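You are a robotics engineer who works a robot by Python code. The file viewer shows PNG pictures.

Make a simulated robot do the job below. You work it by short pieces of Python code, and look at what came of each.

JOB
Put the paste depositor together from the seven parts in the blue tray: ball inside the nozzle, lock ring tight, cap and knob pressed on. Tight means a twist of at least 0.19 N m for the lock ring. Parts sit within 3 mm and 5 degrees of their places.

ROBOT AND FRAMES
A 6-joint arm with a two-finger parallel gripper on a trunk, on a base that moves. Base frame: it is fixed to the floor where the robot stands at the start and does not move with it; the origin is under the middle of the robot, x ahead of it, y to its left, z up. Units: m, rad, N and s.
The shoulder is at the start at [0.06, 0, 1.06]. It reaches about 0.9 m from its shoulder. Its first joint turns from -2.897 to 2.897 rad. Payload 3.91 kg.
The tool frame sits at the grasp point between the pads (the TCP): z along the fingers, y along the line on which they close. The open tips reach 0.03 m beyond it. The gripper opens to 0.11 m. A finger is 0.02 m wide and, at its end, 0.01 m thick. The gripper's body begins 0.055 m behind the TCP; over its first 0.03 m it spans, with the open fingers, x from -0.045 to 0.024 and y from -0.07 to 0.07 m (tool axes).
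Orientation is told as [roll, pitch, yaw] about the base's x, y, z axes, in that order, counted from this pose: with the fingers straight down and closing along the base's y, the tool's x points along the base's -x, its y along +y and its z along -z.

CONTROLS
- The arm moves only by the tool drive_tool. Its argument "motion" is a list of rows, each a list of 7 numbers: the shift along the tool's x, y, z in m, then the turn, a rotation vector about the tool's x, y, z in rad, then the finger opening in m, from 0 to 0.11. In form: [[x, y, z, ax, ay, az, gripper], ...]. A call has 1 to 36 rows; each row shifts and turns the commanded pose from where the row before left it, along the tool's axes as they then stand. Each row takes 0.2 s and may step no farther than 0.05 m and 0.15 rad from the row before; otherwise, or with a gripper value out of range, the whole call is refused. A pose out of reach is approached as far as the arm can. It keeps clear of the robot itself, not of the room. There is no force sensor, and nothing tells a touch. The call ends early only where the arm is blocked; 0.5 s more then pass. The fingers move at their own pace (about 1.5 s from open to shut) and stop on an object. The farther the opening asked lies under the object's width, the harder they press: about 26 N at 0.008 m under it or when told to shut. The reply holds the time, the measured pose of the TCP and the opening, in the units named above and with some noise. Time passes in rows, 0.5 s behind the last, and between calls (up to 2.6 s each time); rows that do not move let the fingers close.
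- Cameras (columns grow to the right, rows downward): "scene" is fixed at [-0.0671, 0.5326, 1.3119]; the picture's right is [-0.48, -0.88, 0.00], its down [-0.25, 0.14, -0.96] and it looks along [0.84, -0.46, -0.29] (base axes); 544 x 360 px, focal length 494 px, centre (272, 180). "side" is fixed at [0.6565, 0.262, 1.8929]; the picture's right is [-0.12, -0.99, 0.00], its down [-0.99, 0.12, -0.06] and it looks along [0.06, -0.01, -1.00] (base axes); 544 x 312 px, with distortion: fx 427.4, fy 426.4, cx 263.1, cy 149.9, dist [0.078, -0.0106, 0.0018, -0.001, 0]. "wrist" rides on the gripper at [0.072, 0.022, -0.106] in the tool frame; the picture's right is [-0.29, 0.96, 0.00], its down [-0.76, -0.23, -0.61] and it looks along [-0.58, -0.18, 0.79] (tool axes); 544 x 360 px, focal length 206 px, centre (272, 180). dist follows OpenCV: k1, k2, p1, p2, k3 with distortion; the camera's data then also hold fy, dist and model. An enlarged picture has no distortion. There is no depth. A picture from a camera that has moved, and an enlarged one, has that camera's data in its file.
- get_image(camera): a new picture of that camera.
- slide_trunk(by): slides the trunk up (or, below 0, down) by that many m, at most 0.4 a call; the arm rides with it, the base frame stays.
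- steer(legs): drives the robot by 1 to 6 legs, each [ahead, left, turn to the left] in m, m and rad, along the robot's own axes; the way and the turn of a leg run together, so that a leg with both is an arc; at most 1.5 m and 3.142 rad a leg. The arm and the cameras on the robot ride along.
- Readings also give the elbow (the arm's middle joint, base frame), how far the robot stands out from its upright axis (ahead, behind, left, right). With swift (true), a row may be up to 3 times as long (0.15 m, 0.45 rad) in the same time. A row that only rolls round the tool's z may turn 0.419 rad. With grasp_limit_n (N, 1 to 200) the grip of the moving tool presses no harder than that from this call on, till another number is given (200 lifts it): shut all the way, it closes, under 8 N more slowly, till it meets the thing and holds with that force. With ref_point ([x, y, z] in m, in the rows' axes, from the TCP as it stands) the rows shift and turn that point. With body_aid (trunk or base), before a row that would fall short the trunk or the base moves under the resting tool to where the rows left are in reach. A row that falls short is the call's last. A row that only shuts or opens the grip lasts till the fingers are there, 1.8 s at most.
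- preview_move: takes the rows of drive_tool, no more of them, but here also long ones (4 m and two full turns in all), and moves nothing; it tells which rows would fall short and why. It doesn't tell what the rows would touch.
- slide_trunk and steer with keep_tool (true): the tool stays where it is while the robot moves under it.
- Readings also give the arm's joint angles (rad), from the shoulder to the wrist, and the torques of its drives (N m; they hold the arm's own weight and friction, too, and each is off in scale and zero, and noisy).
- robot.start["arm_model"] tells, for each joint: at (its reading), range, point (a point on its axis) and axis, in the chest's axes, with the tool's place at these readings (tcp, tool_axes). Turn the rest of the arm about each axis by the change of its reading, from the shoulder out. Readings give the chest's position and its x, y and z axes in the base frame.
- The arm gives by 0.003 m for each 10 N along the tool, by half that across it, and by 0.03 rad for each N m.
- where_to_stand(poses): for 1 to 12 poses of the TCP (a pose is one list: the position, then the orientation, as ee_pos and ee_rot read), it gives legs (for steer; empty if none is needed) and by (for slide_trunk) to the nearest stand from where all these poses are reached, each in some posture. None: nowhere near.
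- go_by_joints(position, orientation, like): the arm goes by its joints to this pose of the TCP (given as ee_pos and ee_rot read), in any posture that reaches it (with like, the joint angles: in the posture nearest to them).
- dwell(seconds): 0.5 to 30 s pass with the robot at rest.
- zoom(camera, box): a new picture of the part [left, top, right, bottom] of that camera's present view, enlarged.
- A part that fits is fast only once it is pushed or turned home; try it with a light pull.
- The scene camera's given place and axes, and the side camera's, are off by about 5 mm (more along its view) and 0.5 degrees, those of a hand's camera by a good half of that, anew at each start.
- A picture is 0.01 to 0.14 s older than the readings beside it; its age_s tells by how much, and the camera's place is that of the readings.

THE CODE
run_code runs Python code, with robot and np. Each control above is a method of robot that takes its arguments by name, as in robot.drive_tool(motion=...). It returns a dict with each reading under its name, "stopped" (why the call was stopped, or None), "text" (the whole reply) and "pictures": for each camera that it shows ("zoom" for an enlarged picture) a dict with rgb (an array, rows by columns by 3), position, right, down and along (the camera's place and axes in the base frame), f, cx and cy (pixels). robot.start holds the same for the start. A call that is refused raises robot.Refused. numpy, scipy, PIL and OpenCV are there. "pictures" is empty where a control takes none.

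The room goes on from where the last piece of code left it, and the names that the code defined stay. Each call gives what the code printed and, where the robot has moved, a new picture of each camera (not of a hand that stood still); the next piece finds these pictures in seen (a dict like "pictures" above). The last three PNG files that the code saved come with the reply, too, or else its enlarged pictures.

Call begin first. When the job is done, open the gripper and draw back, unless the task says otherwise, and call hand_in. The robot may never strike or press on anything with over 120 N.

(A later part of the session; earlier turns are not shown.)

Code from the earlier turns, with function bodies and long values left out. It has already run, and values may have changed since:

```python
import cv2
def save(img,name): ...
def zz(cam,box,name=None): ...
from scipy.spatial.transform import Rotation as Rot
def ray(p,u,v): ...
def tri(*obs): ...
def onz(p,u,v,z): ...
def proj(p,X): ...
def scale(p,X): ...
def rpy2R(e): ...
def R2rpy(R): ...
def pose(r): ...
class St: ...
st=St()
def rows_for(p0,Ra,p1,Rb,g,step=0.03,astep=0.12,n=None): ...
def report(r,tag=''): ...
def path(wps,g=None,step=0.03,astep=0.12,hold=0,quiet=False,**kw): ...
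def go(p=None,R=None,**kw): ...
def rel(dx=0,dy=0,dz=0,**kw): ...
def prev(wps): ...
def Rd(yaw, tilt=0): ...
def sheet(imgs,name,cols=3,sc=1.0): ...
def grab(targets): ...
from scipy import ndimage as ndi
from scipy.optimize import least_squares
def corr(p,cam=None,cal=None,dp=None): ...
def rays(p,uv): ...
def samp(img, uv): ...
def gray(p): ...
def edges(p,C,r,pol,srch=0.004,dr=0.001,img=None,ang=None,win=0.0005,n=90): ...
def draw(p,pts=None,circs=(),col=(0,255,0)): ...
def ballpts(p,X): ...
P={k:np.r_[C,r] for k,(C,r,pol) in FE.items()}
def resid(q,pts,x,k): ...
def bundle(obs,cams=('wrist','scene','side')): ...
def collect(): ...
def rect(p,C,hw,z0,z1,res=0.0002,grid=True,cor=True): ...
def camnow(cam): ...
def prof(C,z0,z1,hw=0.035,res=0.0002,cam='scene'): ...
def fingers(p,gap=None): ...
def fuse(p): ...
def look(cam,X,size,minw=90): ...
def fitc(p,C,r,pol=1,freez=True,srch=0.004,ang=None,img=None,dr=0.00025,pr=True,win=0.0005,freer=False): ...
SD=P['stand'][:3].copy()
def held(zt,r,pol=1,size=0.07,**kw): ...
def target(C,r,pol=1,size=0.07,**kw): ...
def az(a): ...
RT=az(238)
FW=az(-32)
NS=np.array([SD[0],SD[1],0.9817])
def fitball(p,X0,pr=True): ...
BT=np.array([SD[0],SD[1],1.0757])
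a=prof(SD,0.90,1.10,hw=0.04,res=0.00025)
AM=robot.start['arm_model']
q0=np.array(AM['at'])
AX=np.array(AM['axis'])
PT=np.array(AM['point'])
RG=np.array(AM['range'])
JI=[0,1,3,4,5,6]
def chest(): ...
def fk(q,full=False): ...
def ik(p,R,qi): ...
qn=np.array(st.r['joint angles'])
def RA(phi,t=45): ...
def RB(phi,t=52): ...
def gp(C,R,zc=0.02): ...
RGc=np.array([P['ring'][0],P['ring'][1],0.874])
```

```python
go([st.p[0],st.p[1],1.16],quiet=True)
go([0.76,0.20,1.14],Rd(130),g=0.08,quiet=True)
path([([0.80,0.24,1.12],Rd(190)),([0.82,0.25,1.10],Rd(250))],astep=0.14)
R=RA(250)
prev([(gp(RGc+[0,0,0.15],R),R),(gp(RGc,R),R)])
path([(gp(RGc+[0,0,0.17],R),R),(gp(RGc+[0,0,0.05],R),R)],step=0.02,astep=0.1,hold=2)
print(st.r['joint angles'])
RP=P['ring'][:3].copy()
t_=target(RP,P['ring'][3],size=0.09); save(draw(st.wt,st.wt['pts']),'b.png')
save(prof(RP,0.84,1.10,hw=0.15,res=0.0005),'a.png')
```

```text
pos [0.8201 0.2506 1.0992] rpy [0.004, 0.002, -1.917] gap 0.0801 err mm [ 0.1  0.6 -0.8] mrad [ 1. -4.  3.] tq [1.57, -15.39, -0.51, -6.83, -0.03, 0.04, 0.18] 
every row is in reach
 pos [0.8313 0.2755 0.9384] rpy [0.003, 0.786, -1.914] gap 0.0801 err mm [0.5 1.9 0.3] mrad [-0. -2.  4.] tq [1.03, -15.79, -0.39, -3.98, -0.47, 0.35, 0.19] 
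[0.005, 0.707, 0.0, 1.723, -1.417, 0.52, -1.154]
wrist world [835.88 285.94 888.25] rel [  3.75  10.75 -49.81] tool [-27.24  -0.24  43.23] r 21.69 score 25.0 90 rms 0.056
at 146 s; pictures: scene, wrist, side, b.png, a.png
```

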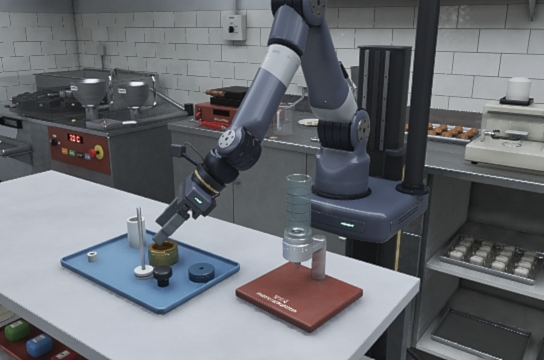

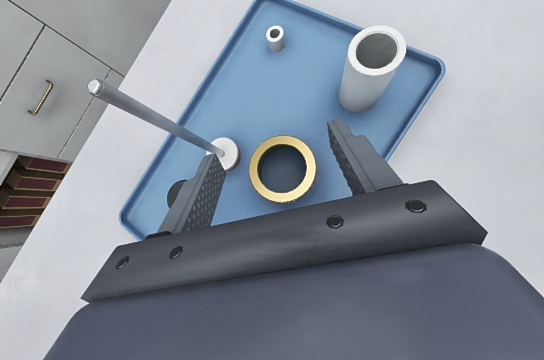

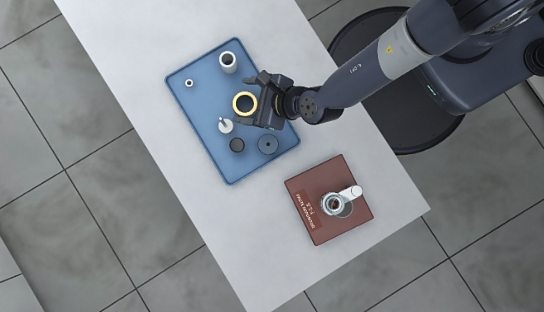

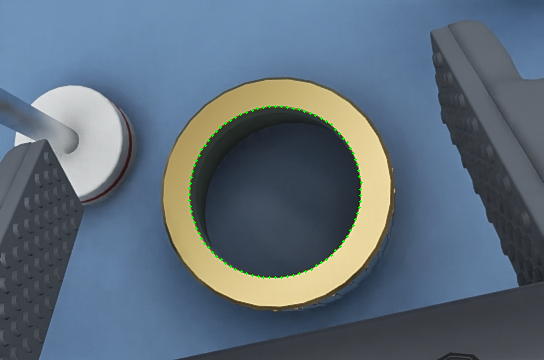

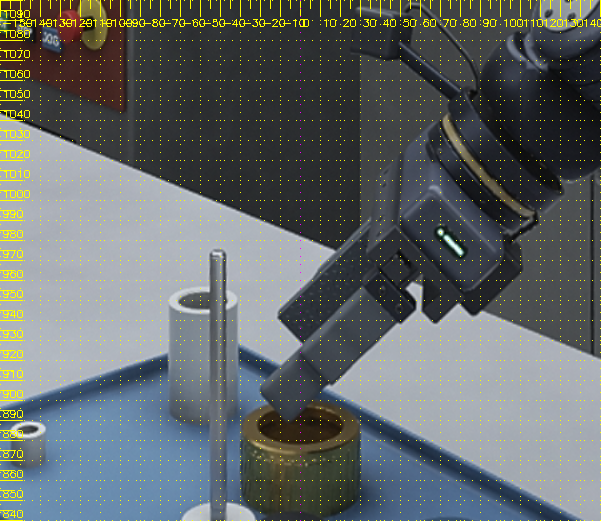

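```python
def ringoff(Cg,**kw):
    # ring top centre relative to the grasp point (world axes)
    t_=target(Cg,P['ring'][3],size=0.085,**kw); return t_-st.wt['tcp'][1]@np.array([0,0,0.02])
d=ringoff(RP); print(d)
go(st.p+[d[0]*0.7,d[1]*0.7,d[2]-0.0135],step=0.012,g=0.076,hold=2)
d=ringoff(RP); print(d)
save(fingers(st.wt),'b.png'); save(prof(RP,0.84,0.93,hw=0.06,res=0.0002),'a.png')
```

```text
wrist world [835.89 285.95 888.27] rel [  3.76  10.76 -49.79] tool [-27.21  -0.23  43.23] r 21.69 score 25.0 90 rms 0.058
[-0.0011 -0.0026 -0.0357]
 pos [0.8295 0.2723 0.8886] rpy [0.006, 0.785, -1.914] gap 0.0763 err mm [-0.5  0.4 -0.4] mrad [-2. -4.  2.] tq [1.31, -16.76, -0.49, -3.46, -0.37, 0.52, 0.17] 
wrist world [835.12 286.22 888.28] rel [ 4.67 12.77 -0.15] tool [9.51 0.05 9.72] r 21.69 score 25.0 90 rms 0.07
[-0.0002 -0.0005  0.014 ]
at 148 s; pictures: scene, wrist, side, b.png, a.png
```

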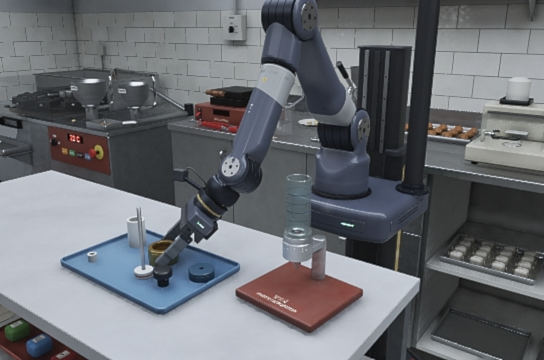

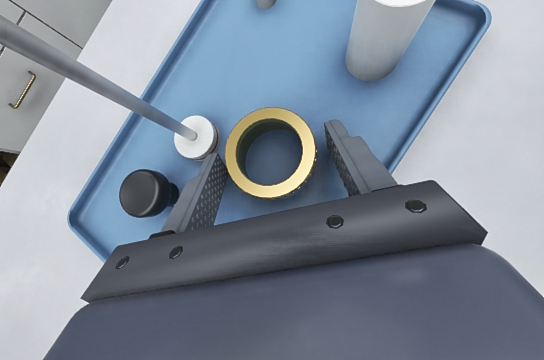

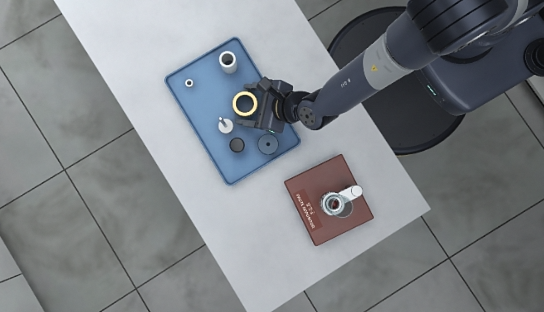

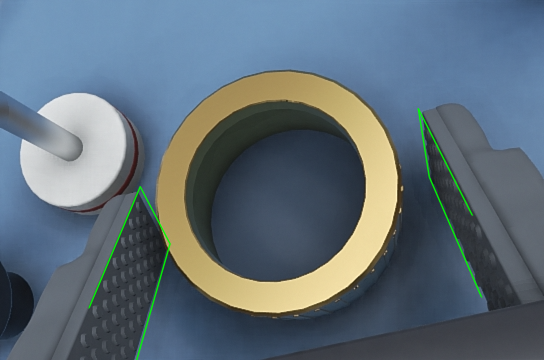

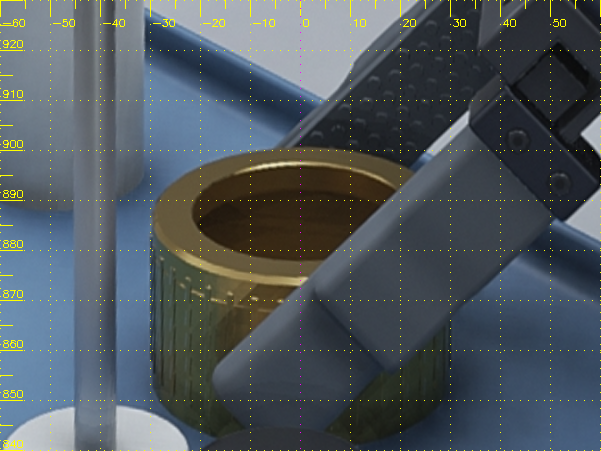

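```python
go(g=0.0,hold=3,grasp_limit_n=25)
d=ringoff(RP); print(d)
rel(dz=0.02,step=0.005,quiet=True)
def gpt(): return st.p+st.R@np.array([0,0,0.02])
rel(dz=0.225,step=0.025,hold=1)
d=ringoff(gpt()+[0,0,0.0138]); print(d)
R=RA(238)
go(gp([SD[0],SD[1],1.12],R),R,step=0.025,hold=3)
d=ringoff(gpt()+[0,0,0.0138]); print(d,st.r['joint angles'])
save(cv2.resize(st.wt['rgb'],None,fx=1.5,fy=1.5),'b.png'); save(prof(SD,1.04,1.16,hw=0.05,res=0.0002),'a.png')
```

```text
pos [0.8305 0.2732 0.8891] rpy [0.001, 0.788, -1.916] gap 0.0595 err mm [0.5 1.3 0.1] mrad [ 2. -2.  3.] tq [1.26, -15.47, -0.63, -2.26, -0.31, 0.51, 0.28] 
wrist world [836.18 286.24 888.39] rel [ 4.48 12.44 -0.84] tool [8.72 0.   9.97] r 21.69 score 25.0 90 rms 0.059
[-0.0003 -0.0009  0.0133]
 pos [0.8303 0.2713 1.1342] rpy [0.002, 0.785, -1.915] gap 0.0595 err mm [ 0.3 -0.6  0.2] mrad [-1. -1.  3.] tq [1.01, -13.64, -0.55, -7.47, -1.02, -0.49, 0.26] 
wrist world [ 835.19  284.39 1133.44] rel [ 4.49 12.36 -0.53] tool [8.92 0.04 9.68] r 21.69 score 25.0 90 rms 0.065
[-0.0003 -0.001   0.0136]
 pos [0.5789 0.1112 1.1335] rpy [0.004, 0.787, -2.116] gap 0.0595 err mm [ 1.5 -0.2 -0.6] mrad [-0. -3. 10.] tq [0.8, -16.67, -0.58, -7.15, -1.34, 0.39, 0.23] 
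wrist world [ 586.9  122.8 1132.9] rel [ 6.89 11.18 -0.46] tool [8.95 0.05 9.62] r 21.69 score 25.0 90 rms 0.064
[-0.0005 -0.0009  0.0137] [-0.681, 0.586, 0.0, 1.201, -0.787, 1.477, -1.361]
at 156 s; pictures: scene, wrist, side, b.png, a.png
```

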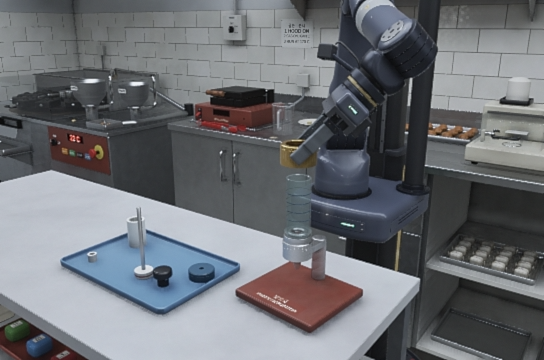

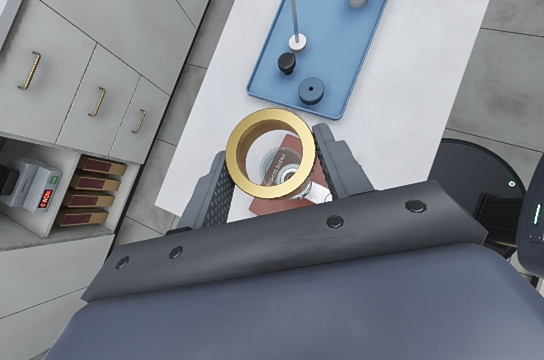

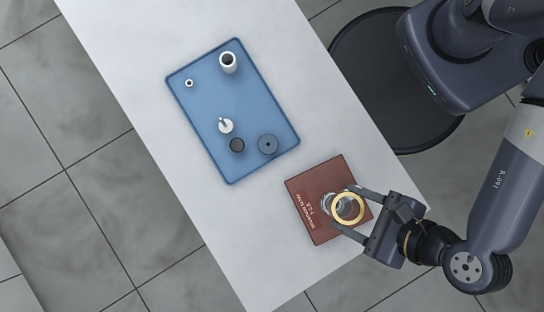

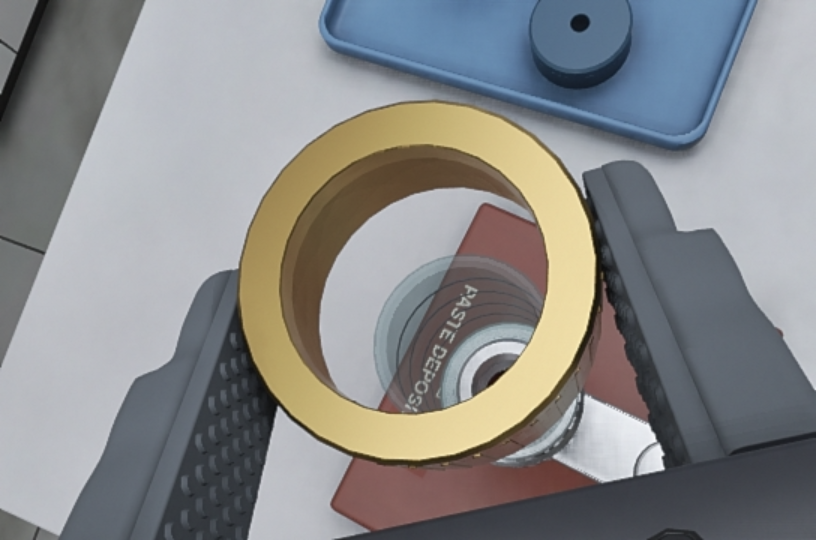

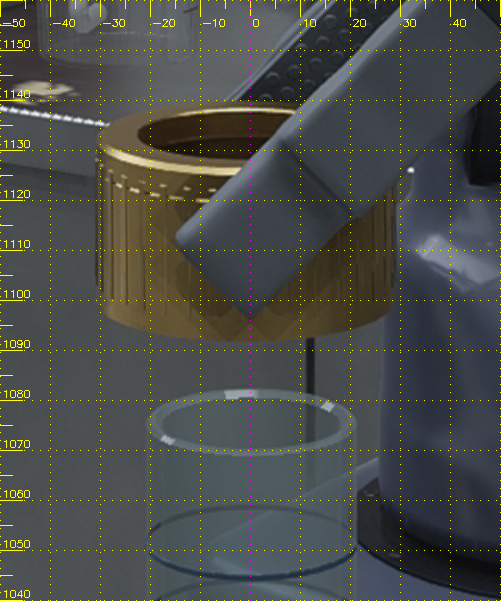

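```python
def fit_tilt(p,pts,X0,r):
    q=corr(p); d=rays(q,pts); o=q['position']
    def f(x):
        n=np.array([x[3],x[4],1.]); n/=np.linalg.norm(n)
        X=o+d*(((x[:3]-o)@n)/(d@n))[:,None]; return np.linalg.norm(X-x[:3],axis=1)-r
    s=least_squares(f,np.r_[X0,0,0],x_scale=[.001]*3+[.02]*2,loss='soft_l1',f_scale=0.0001)
    return s.x,np.sqrt(np.mean(s.fun**2))
C=gpt()+[0,0,0.0138]
a=prof(SD,1.085,1.145,hw=0.04,res=0.00008); ps=st.lastp; save(a,'a.png')
q=corr(ps); X=np.array([SD[0],SD[1],1.133])-RT*0.001
pts,Cb,rb,s=edges(q,X,P['ring'][3],0,srch=0.002,dr=0.0,win=0.002,ang=np.arange(-32,-32+200,3.))
print(len(pts)); 
x,e=fit_tilt(st.wt,st.wt['pts'],C,P['ring'][3]); print('wrist',x,e,'lean along RT,FW deg',np.degrees(x[3:]@RT[:2]),np.degrees(x[3:]@FW[:2]))
```

```text
61
wrist [0.5869 0.1228 1.1329 0.0002 0.0011] 6.58166917510935e-05 lean along RT,FW deg -0.05922886344502803 -0.022269872672046477
at 156 s; pictures: a.png
```

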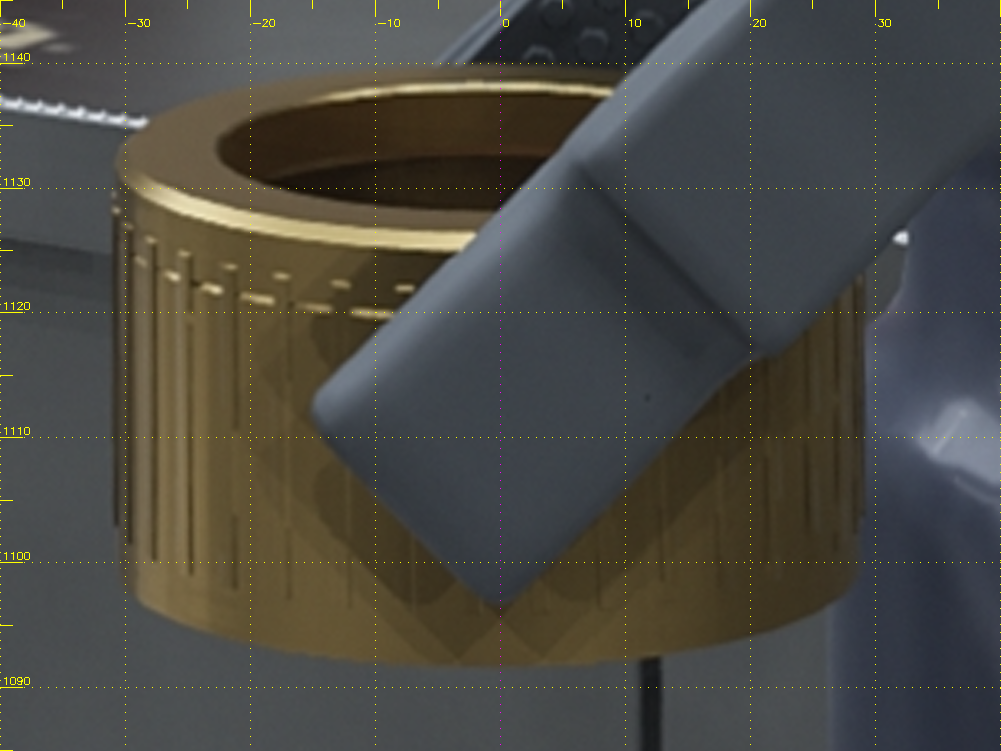

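```python
BT=np.array([SD[0],SD[1],1.0755])+RT*0.0002
h=d+st.wt['tcp'][1]@np.array([0,0,0.02]); wr=st.wt
Xb=fitc(wr,BT,0.021,pol=0,freez=False,ang=np.arange(20,200,3.)); e=Xb-wr['tcp'][0]-h; print('RT,FW',e@RT,e@FW)
go(st.p+RT*0.001+FW*np.clip(e@FW,-0.002,0.002)*0.8+[0,0,-0.047],step=0.01,hold=2)
d=ringoff(gpt()+[0,0,0.0138]); wr=st.wt; h=d+wr['tcp'][1]@np.array([0,0,0.02])
save(cv2.resize(wr['rgb'],None,fx=2,fy=2,interpolation=cv2.INTER_CUBIC),'b.png'); save(prof(SD,1.02,1.10,hw=0.04,res=0.00012),'a.png')
```

```text
wrist world [ 585.62  122.43 1075.5 ] rel [  5.62  10.8  -57.86] tool [-32.4   -0.97  49.45] r 21.0 score 16.8 43 rms 0.135
RT,FW 0.0009979649655090718 -0.0008838184011735257
 pos [0.5781 0.1104 1.0867] rpy [0.004, 0.787, -2.116] gap 0.0595 err mm [ 1.8 -0.5 -0.4] mrad [-0. -3. 10.] tq [1.11, -16.96, -0.76, -6.86, -1.36, 0.35, 0.22] 
wrist world [ 585.07  122.1  1086.15] rel [ 6.89 11.2  -0.55] tool [8.89 0.04 9.71] r 21.69 score 25.0 90 rms 0.053
at 158 s; pictures: scene, wrist, side, b.png, a.png
```

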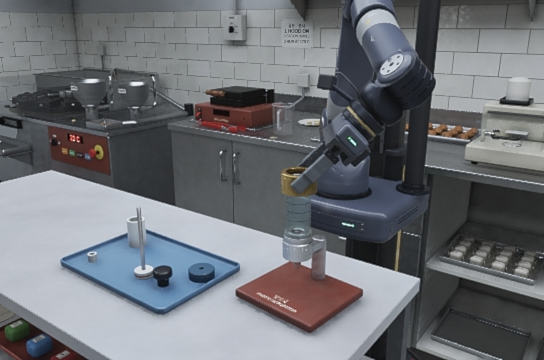

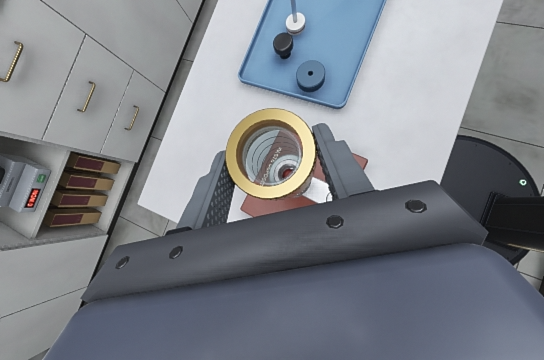

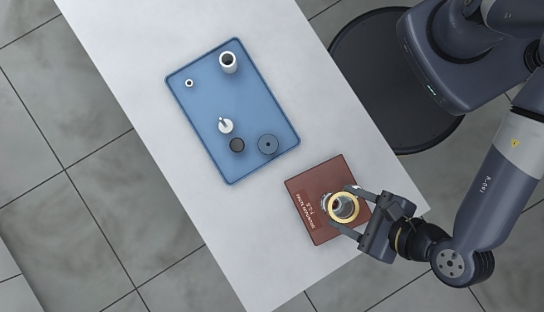

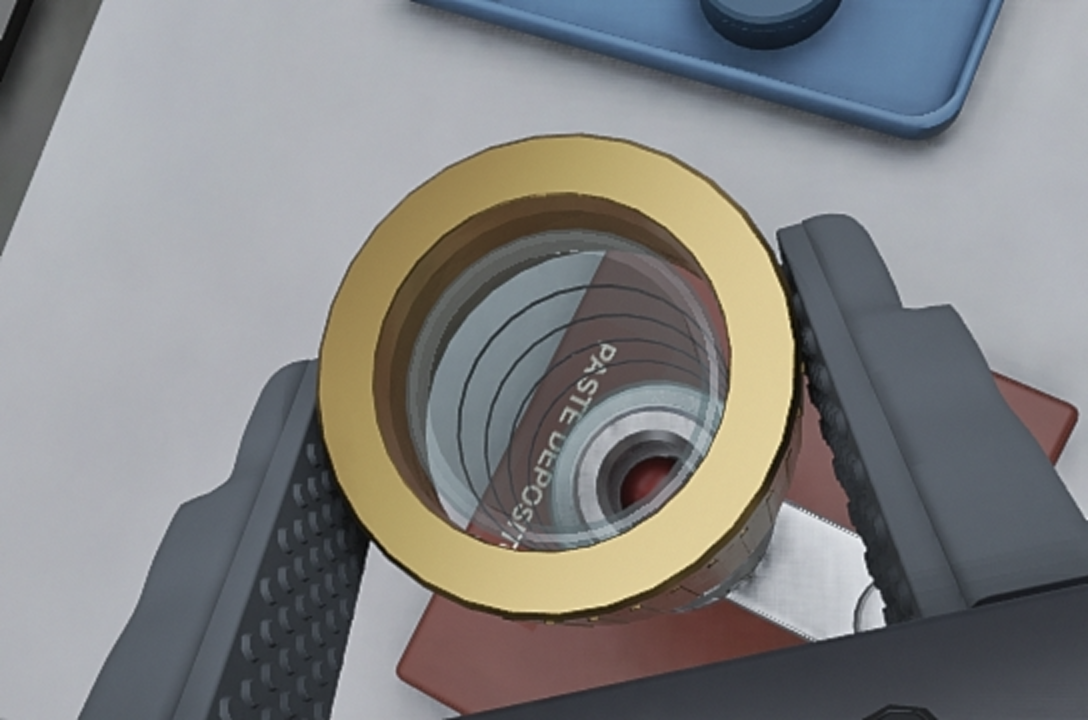

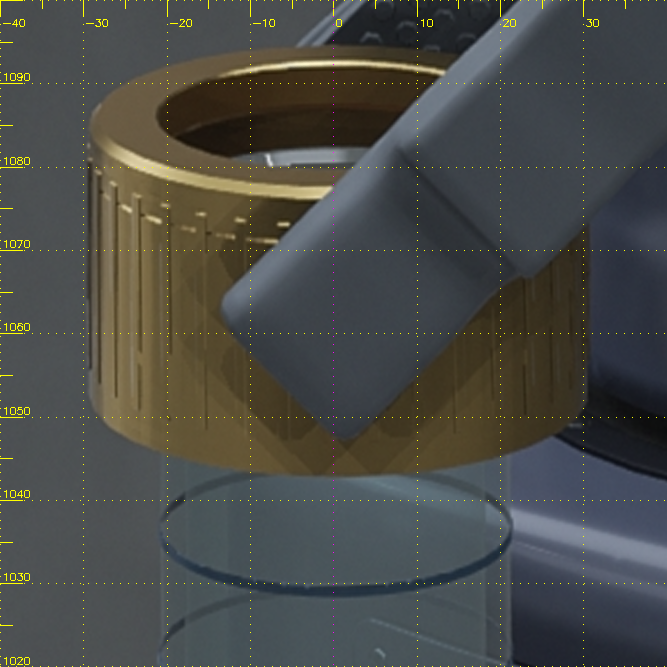

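```python
Xr=wr['tcp'][0]+h
BT2=BT.copy(); BT2[2]=Xr[2]-(1.0862-1.0755)
ims=[]
for r_,pol,an in ((0.021,-1,np.arange(20,200,3.)),(0.0195,0,np.arange(0,360,4.))):
    Xb=fitc(wr,BT2,r_,pol=pol,freez=False,ang=an,srch=0.002,dr=0.0); e=Xb-Xr; print('RT,FW',np.round([e@RT*1000,e@FW*1000],2)); ims.append(draw(wr,wr['pts']))
sheet(ims,'a.png',sc=1.5)
```

```text
wrist world [ 585.04  122.36 1075.45] rel [  6.86  11.45 -11.25] tool [ 1.45 -0.15 17.4 ] r 21.0 score 17.9 52 rms 0.123
RT,FW [-0.2  -0.16]
wrist world [ 585.04  123.75 1075.45] rel [  6.86  12.85 -11.25] tool [ 2.3  -0.87 18.24] r 19.5 score 15.1 66 rms 0.243
RT,FW [-1.38 -0.9 ]
at 158 s; pictures: a.png
```

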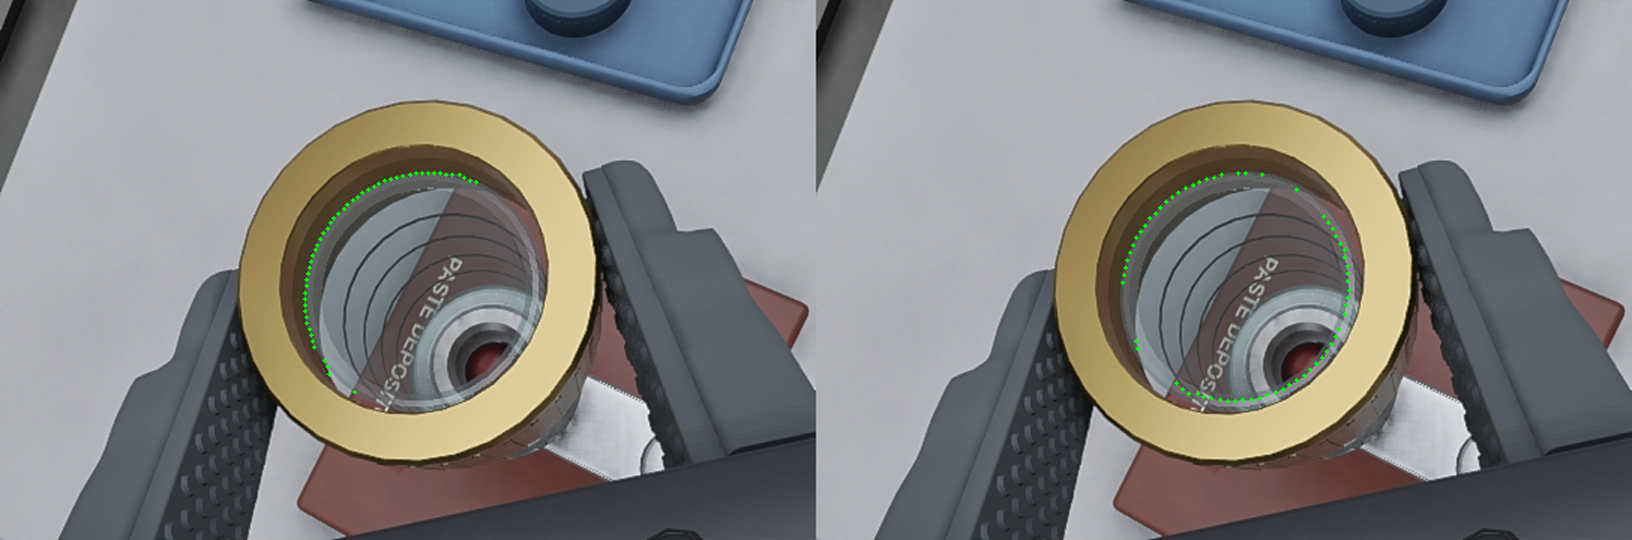

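```python
go(st.p-RT*0.00015-FW*0.0001+[0,0,-0.015],step=0.003,hold=1)
d=ringoff(gpt()+[0,0,0.0138]); a=prof(SD,0.95,1.10,hw=0.04,res=0.0002)
ok=abs(d[2]-0.0136)<0.0006
if ok:
    rel(dz=-0.035,step=0.005,hold=1)
b=prof(SD,0.95,1.10,hw=0.04,res=0.0002)
sheet([a,b],'a.png')
```

```text
pos [0.577  0.1092 1.0701] rpy [0.006, 0.787, -2.116] gap 0.0595 err mm [ 0.7 -1.9 -2. ] mrad [-1. -4.  9.] tq [0.54, -17.56, -0.56, -6.72, -1.33, 0.43, 0.24] 
wrist world [ 584.1   121.63 1069.82] rel [ 6.91 11.2  -0.53] tool [8.91 0.05 9.7 ] r 21.69 score 24.6 89 rms 0.076
 pos [0.5769 0.1106 1.0366] rpy [0.004, 0.787, -2.116] gap 0.0595 err mm [ 0.6 -0.5 -0.5] mrad [-0. -3. 10.] tq [1.09, -17.74, -0.5, -6.26, -1.26, 0.45, 0.2]
at 161 s; pictures: scene, wrist, side, a.png
```

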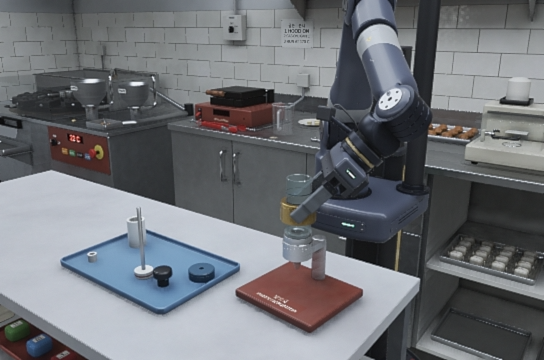

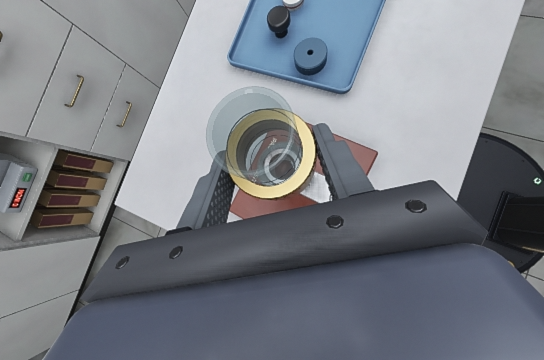

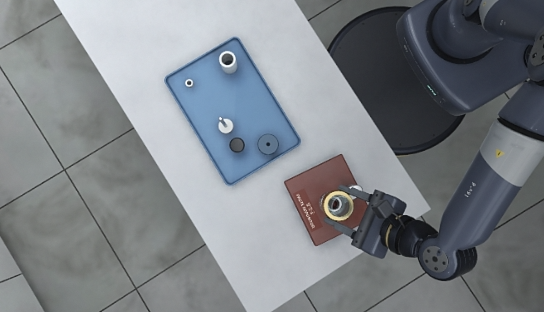

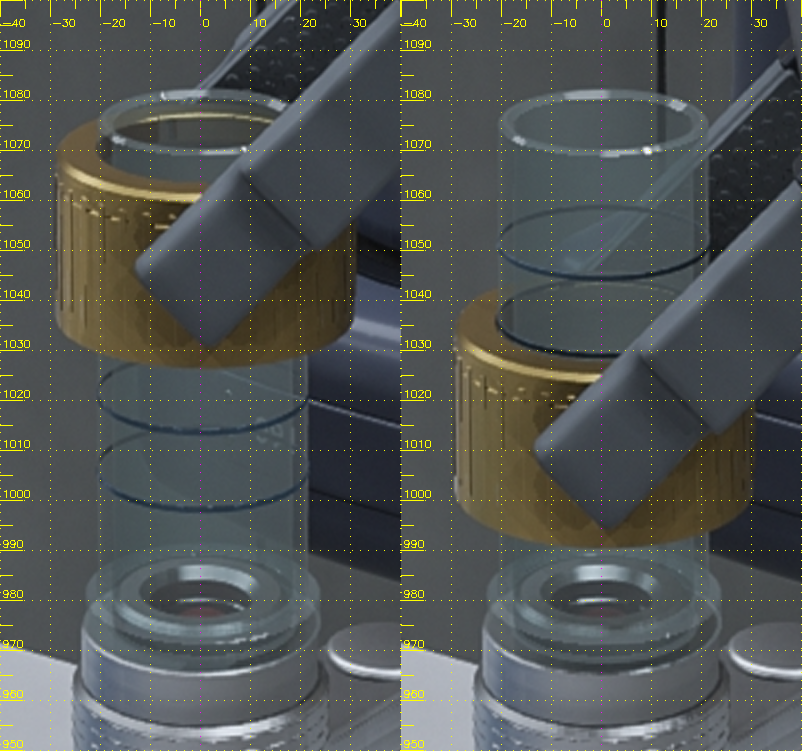

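```python
go(st.p-RT*0.0004+[0,0,-0.034],step=0.005,hold=2)
d=ringoff(gpt()+[0,0,0.0138])
a=prof(SD,0.93,1.03,hw=0.045,res=0.00015); b=prof(SD,0.92,1.16,hw=0.1,res=0.00036)
sheet([a,b],'a.png'); save(st.wt['rgb'],'b.png')
```

```text
pos [0.5784 0.1099 1.0019] rpy [0.004, 0.787, -2.116] gap 0.0595 err mm [ 1.9 -1.6 -1.2] mrad [-0. -3. 10.] tq [0.89, -18.16, -0.43, -5.79, -1.24, 0.58, 0.23] 
wrist world [ 585.29  122.13 1001.27] rel [ 6.87 11.11 -0.39] tool [8.95 0.07 9.52] r 21.69 score 19.4 85 rms 0.126
at 163 s; pictures: scene, wrist, side, a.png, b.png
```

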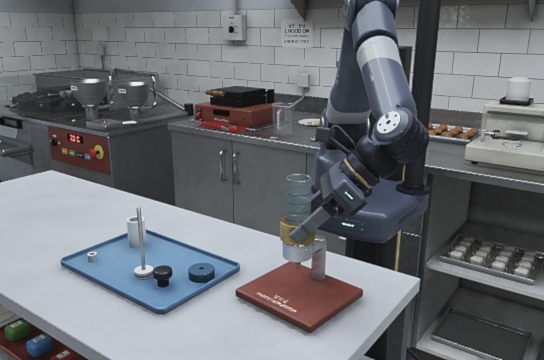

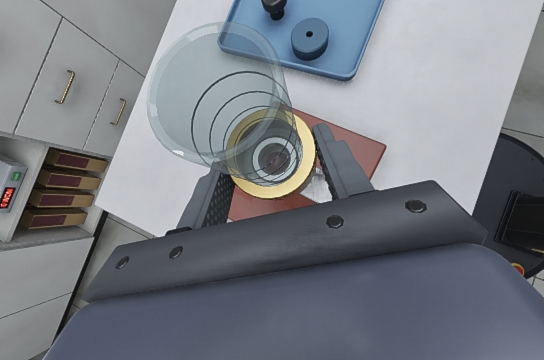

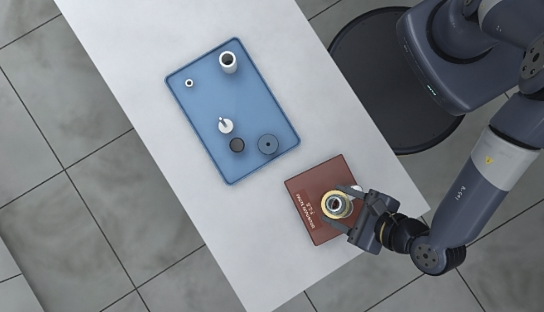

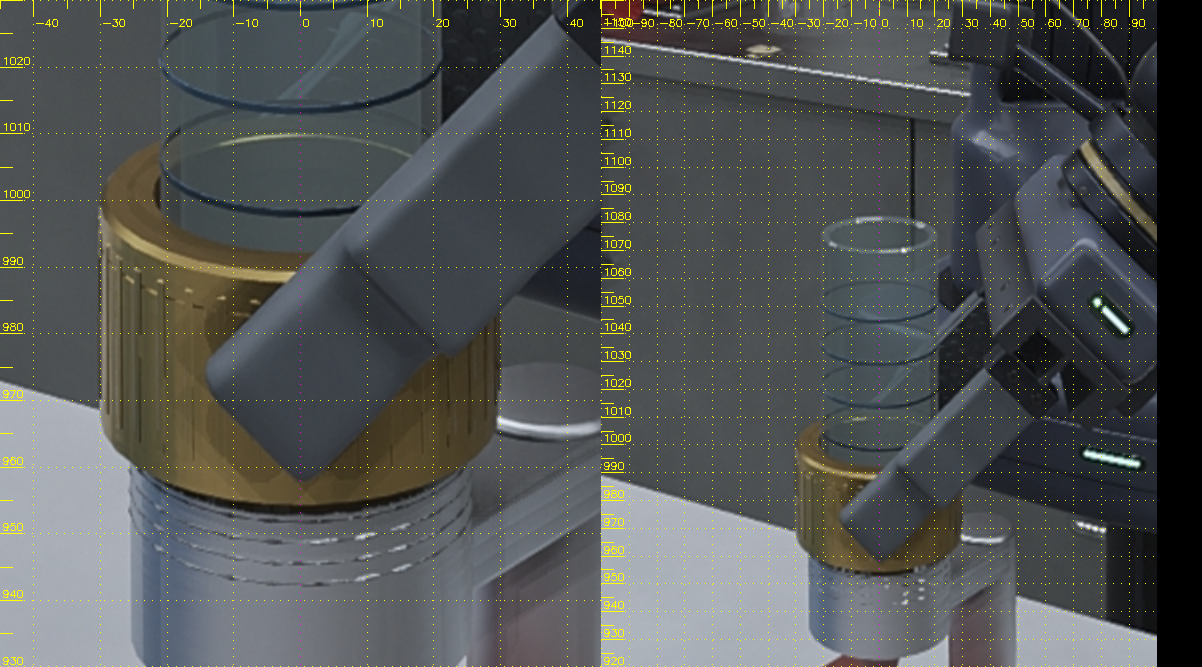

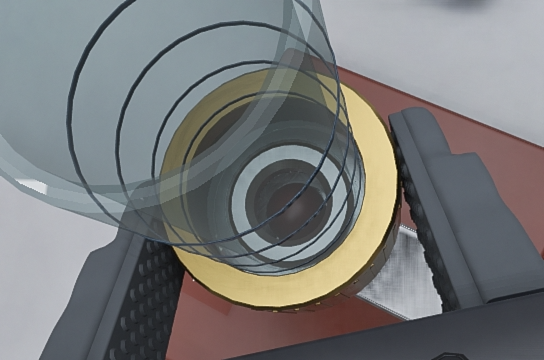

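```python
def ringz(keep=None):
    res=0.0001; prof(SD,0.93,1.02,hw=0.04,res=0.0005); p=st.lastp
    o=rect(p,SD,0.04,0.93,1.02,res,grid=False).astype(float)
    g=ndi.gaussian_filter((o[...,0]-o[...,2])/(o.sum(2)+10),1.5)
    out=[]
    for x in np.arange(-22,22.1,1.0):
        col=g[:,int(round((x/1000+0.04)/res))]; zs=1.02-np.arange(len(col))*res
        m=(col>0.06)&(zs>0.935)&(zs<0.975)
        i=np.where(m)[0]
        if len(i)>15:
            # end of the first run
            br=np.where(np.diff(i)>10)[0]; j=i[-1] if len(br)==0 else i[br[0]]
            zb=zs[j]; y=np.sqrt(max(0.0292**2-(x/1000)**2,0)); cp=corr(p)['position']; D=np.hypot(*(SD[:2]-cp[:2]))
            out.append(cp[2]+(zb-cp[2])*(D-y)/D)
    if keep is not None: keep.append(rect(p,SD,0.04,0.93,1.02,0.0002))
    return round(float(np.median(out))*1000,2) if out else None
print(ringz())
ims=[]; z0=ringz(); c0=st.p[2]
for i in range(9):
    rel(dz=-0.002,hold=1); z=ringz(ims); lag=(z-z0)-(st.p[2]-c0)*1000; print('ring bottom',z,'lag',round(lag,2))
    if lag>1.5: break
sheet(ims[-4:],'a.png',cols=4)
```

```text
966.88
 pos [0.5774 0.1108 1.0006] rpy [0.004, 0.787, -2.116] gap 0.0595 err mm [ 0.9 -0.7 -0.5] mrad [-0. -3. 10.] tq [0.85, -18.56, -0.53, -5.36, -1.24, 0.51, 0.24] 
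ring bottom 966.18 lag 1.3
 pos [0.5768 0.1109 0.9986] rpy [0.001, 0.788, -2.122] gap 0.0595 err mm [ 0.3 -0.6 -0.5] mrad [ 2. -2.  7.] tq [1.24, -17.83, -0.55, -4.8, -0.59, 0.87, 0.28] 
ring bottom 963.42 lag 0.54
 pos [0.5768 0.111  0.9986] rpy [0.002, 0.787, -2.124] gap 0.0595 err mm [ 0.3 -0.5  1.5] mrad [ 1. -2.  4.] tq [0.85, -16.74, -0.56, -3.96, -0.15, 0.71, 0.2] 
ring bottom 963.44 lag 2.56
at 165 s; pictures: scene, wrist, side, a.png
```

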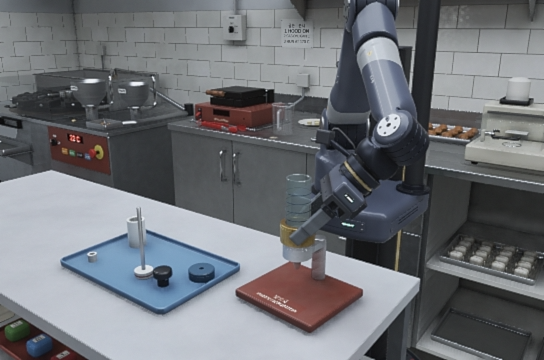

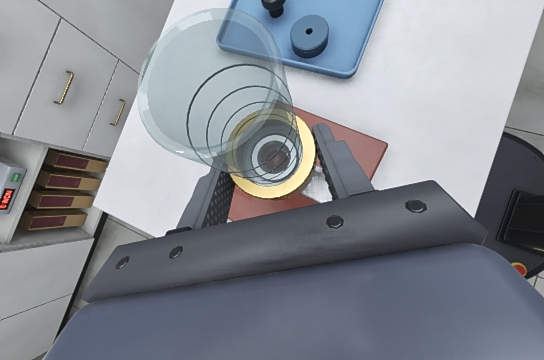

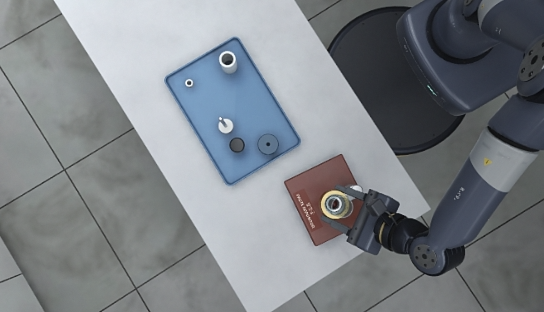

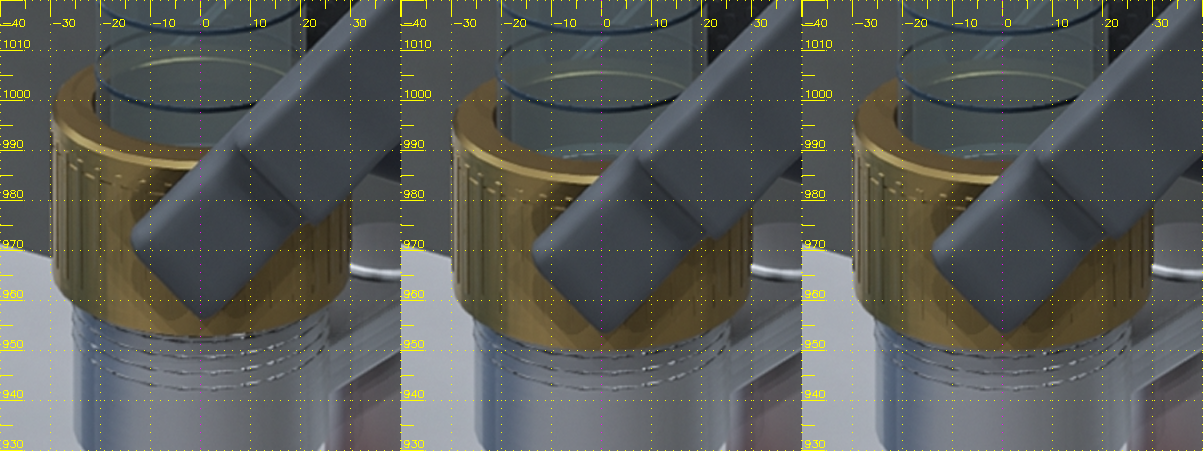

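```python
def tq(n=4):
    return np.mean([robot.dwell(seconds=0.5)['joint torques'] for i in range(n)],0)
def JT(X):
    p,R,ax,pt=fk(np.array(st.r['joint angles']),full=True)
    return np.hstack([np.cross(ax,np.array(X)-pt),ax])   # tau = JT @ [F,M]
t1=tq(); tfree=np.array([0.87,-18.35,-0.48,-5.6,-1.24,0.55,0.235])
J=JT(gpt()); print(J)
W=np.linalg.solve(J,-(t1-tfree)[JI]); print('ext wrench',W,'F RT,FW',W[:3]@RT,W[:3]@FW)
d=ringoff(gpt()+[0,0,0.0138]); wr=st.wt
Xn=fitc(wr,NS,P['nozzle'][3],freez=False); 
save(cv2.resize(draw(wr,wr['pts']),None,fx=2,fy=2),'b.png')
save(prof(SD,0.93,1.01,hw=0.04,res=0.0001),'a.png')
```

```text
[[ 0.3609  0.3643  0.0001  0.0008 -0.0004 -1.    ]
 [ 0.0687 -0.0345 -0.4876 -0.4491 -0.8934 -0.    ]
 [ 0.3228 -0.1623 -0.2586 -0.4491 -0.8934 -0.    ]
 [ 0.0097 -0.1652 -0.1355 -0.7621  0.3831 -0.5219]
 [ 0.2102 -0.0448  0.0698  0.0461 -0.7718 -0.6341]
 [-0.0003  0.0016  0.0012  0.3725  0.6022 -0.706 ]]
ext wrench [-0.7584  2.3658  3.4607  0.1494  0.0636  0.1838] F RT,FW -1.6044741447797812 -1.896841323797146
wrist world [584.53 122.29 997.61] rel [ 6.98 11.11 -0.55] tool [8.88 0.08 9.68] r 21.69 score 17.7 80 rms 0.134
wrist world [584.97 122.51 981.7 ] rel [  7.42  11.34 -16.46] tool [-2.08  0.32 21.21] r 12.1 score 23.4 85 rms 0.066
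at 167 s; pictures: scene, wrist, side, b.png, a.png
```

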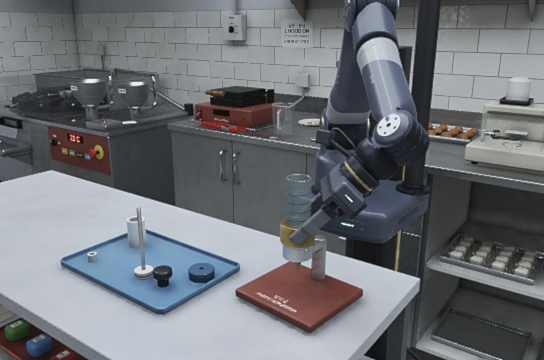

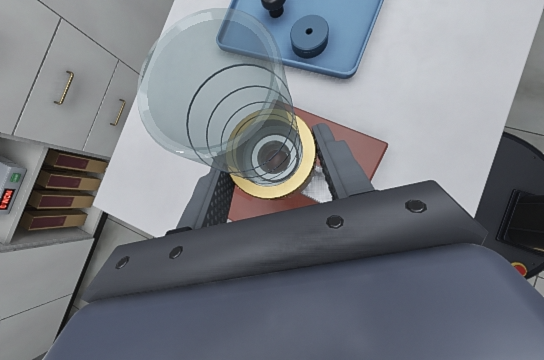

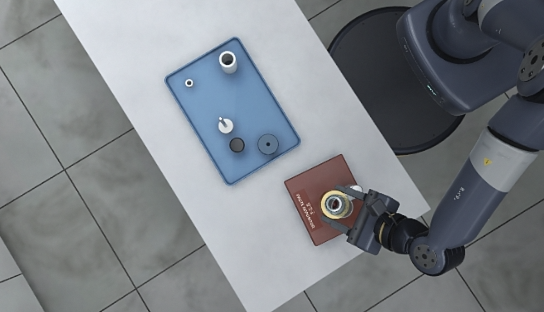

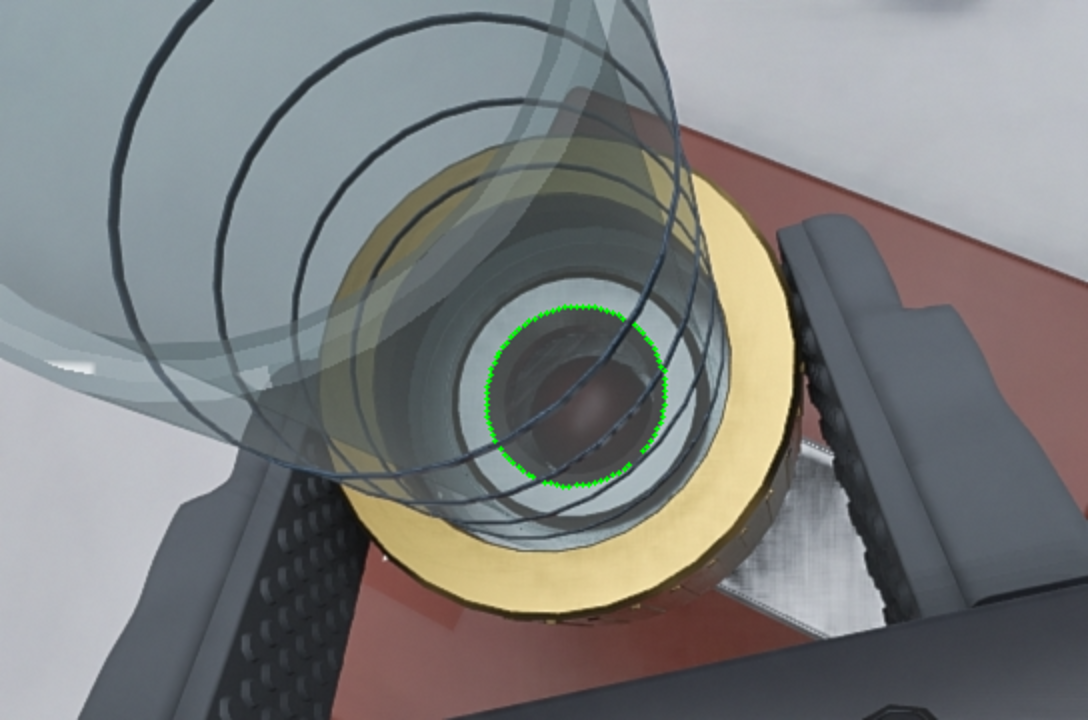

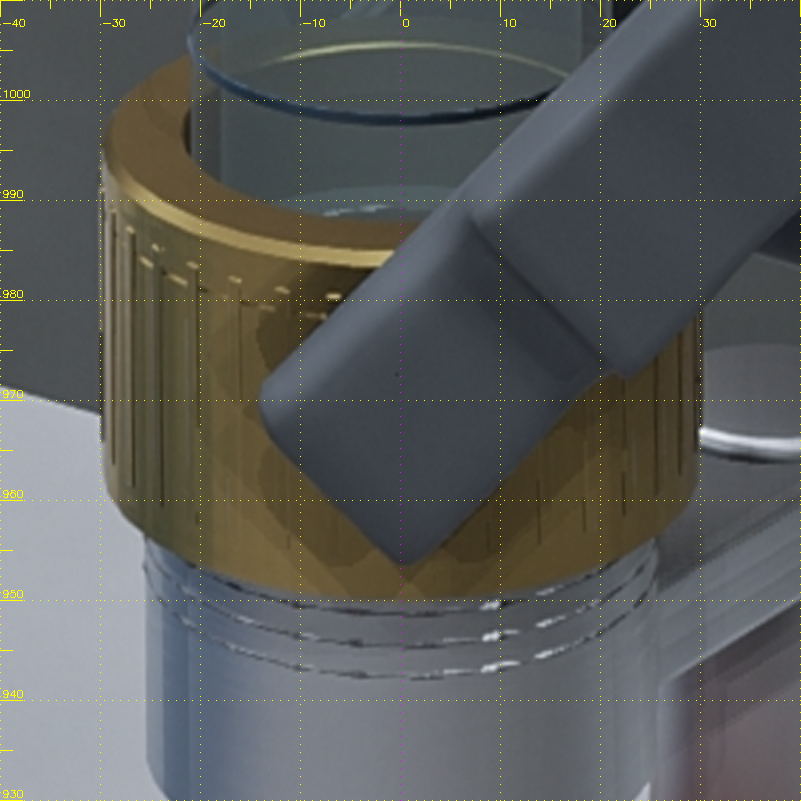

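```python
base0=look('scene',[0.59,0.11,0.87],0.16)
RTOP=np.array([0.0089,0,0.0096])
st.phi=238.
def arc(phi1,dz=0.,deg=5.,hold=1,**kw):
    Cc=st.p+st.R@RTOP; n=int(np.ceil(abs(phi1-st.phi)/deg)); wps=[]
    for i in range(1,n+1):
        Q=Rot.from_euler('z',(phi1-st.phi)*i/n,degrees=True).as_matrix()
        wps.append((Cc+Q@(st.p-Cc)+[0,0,dz*i/n],Q@st.R))
    r=path(wps,step=0.05,astep=0.15,hold=hold,**kw); st.phi=phi1; return r
ims=[]
arc(220,dz=-0.0003); print(ringz(ims))
arc(203,dz=-0.0003); print(ringz(ims)); print(st.r['joint angles'])
d=ringoff(gpt()+[0,0,0.0138])
sheet(ims,'a.png')
```

```text
pos [0.5751 0.1136 0.9975] rpy [0.002, 0.786, -2.434] gap 0.0595 err mm [ 1.7 -0.6  0.7] mrad [-1. -1.  8.] tq [0.9, -16.76, -0.62, -3.09, 0.36, 0.88, 0.36] 
963.29
 pos [0.5712 0.117  0.9974] rpy [0.003, 0.786, -2.729] gap 0.0595 err mm [-0.2 -0.4  0.9] mrad [-2. -1.  9.] tq [0.85, -17.56, -0.42, -3.96, 0.31, 0.78, 0.35] 
963.13
[-0.62, 0.976, 0.0, 0.951, -0.614, 1.717, -0.869]
wrist world [583.75 122.48 997.22] rel [12.05  5.15 -0.46] tool [8.93 0.07 9.6 ] r 21.69 score 22.5 86 rms 0.09
at 169 s; pictures: scene, wrist, side, a.png
```

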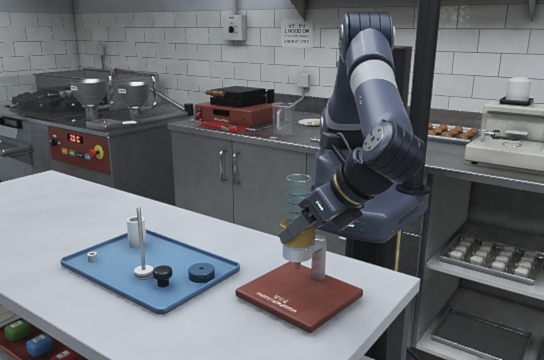

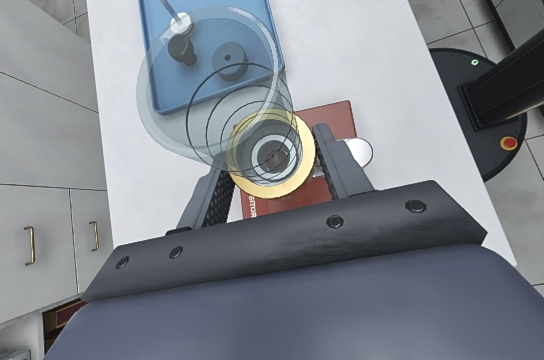

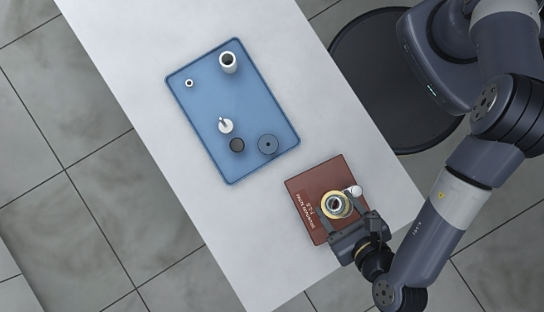

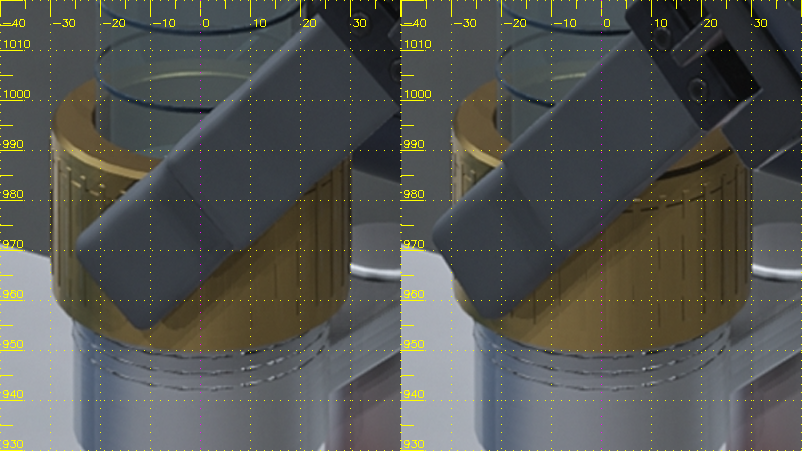

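```python
st.turn=35.
rel(dz=0.0012,hold=0,quiet=True)
go(g=0.076,hold=1)
arc(295,deg=7.5,hold=2)
print(st.r['joint angles'])
ZR=ringz(); print(ZR)
d=ringoff(np.array([SD[0],SD[1],ZR/1000+0.034])); print(d)
save(prof(SD,0.92,1.10,hw=0.08,res=0.0003),'a.png')
```

```text
pos [0.5727 0.1168 0.9971] rpy [0.003, 0.791, -2.731] gap 0.0766 err mm [ 1.3 -0.6 -0.6] mrad [ 0. -6.  7.] tq [0.89, -20.04, -0.38, -5.53, -0.8, 0.61, 0.21] 
 pos [0.5905 0.1094 0.9972] rpy [0.001, 0.788, -1.129] gap 0.0766 err mm [ 1.6 -1.3 -0.5] mrad [3. 0. 5.] tq [0.75, -12.64, -0.4, -5.16, -0.29, 0.25, 0.24] 
[-0.517, 0.485, 0.0, 1.848, -1.342, 0.356, -1.449]
963.12
wrist world [585.17 122.91 996.65] rel [-5.81 12.23 -0.2 ] tool [ 9.41 -0.04  9.74] r 21.69 score 19.8 88 rms 0.124
[ 0.0002 -0.0006  0.0139]
at 174 s; pictures: scene, wrist, side, a.png
```

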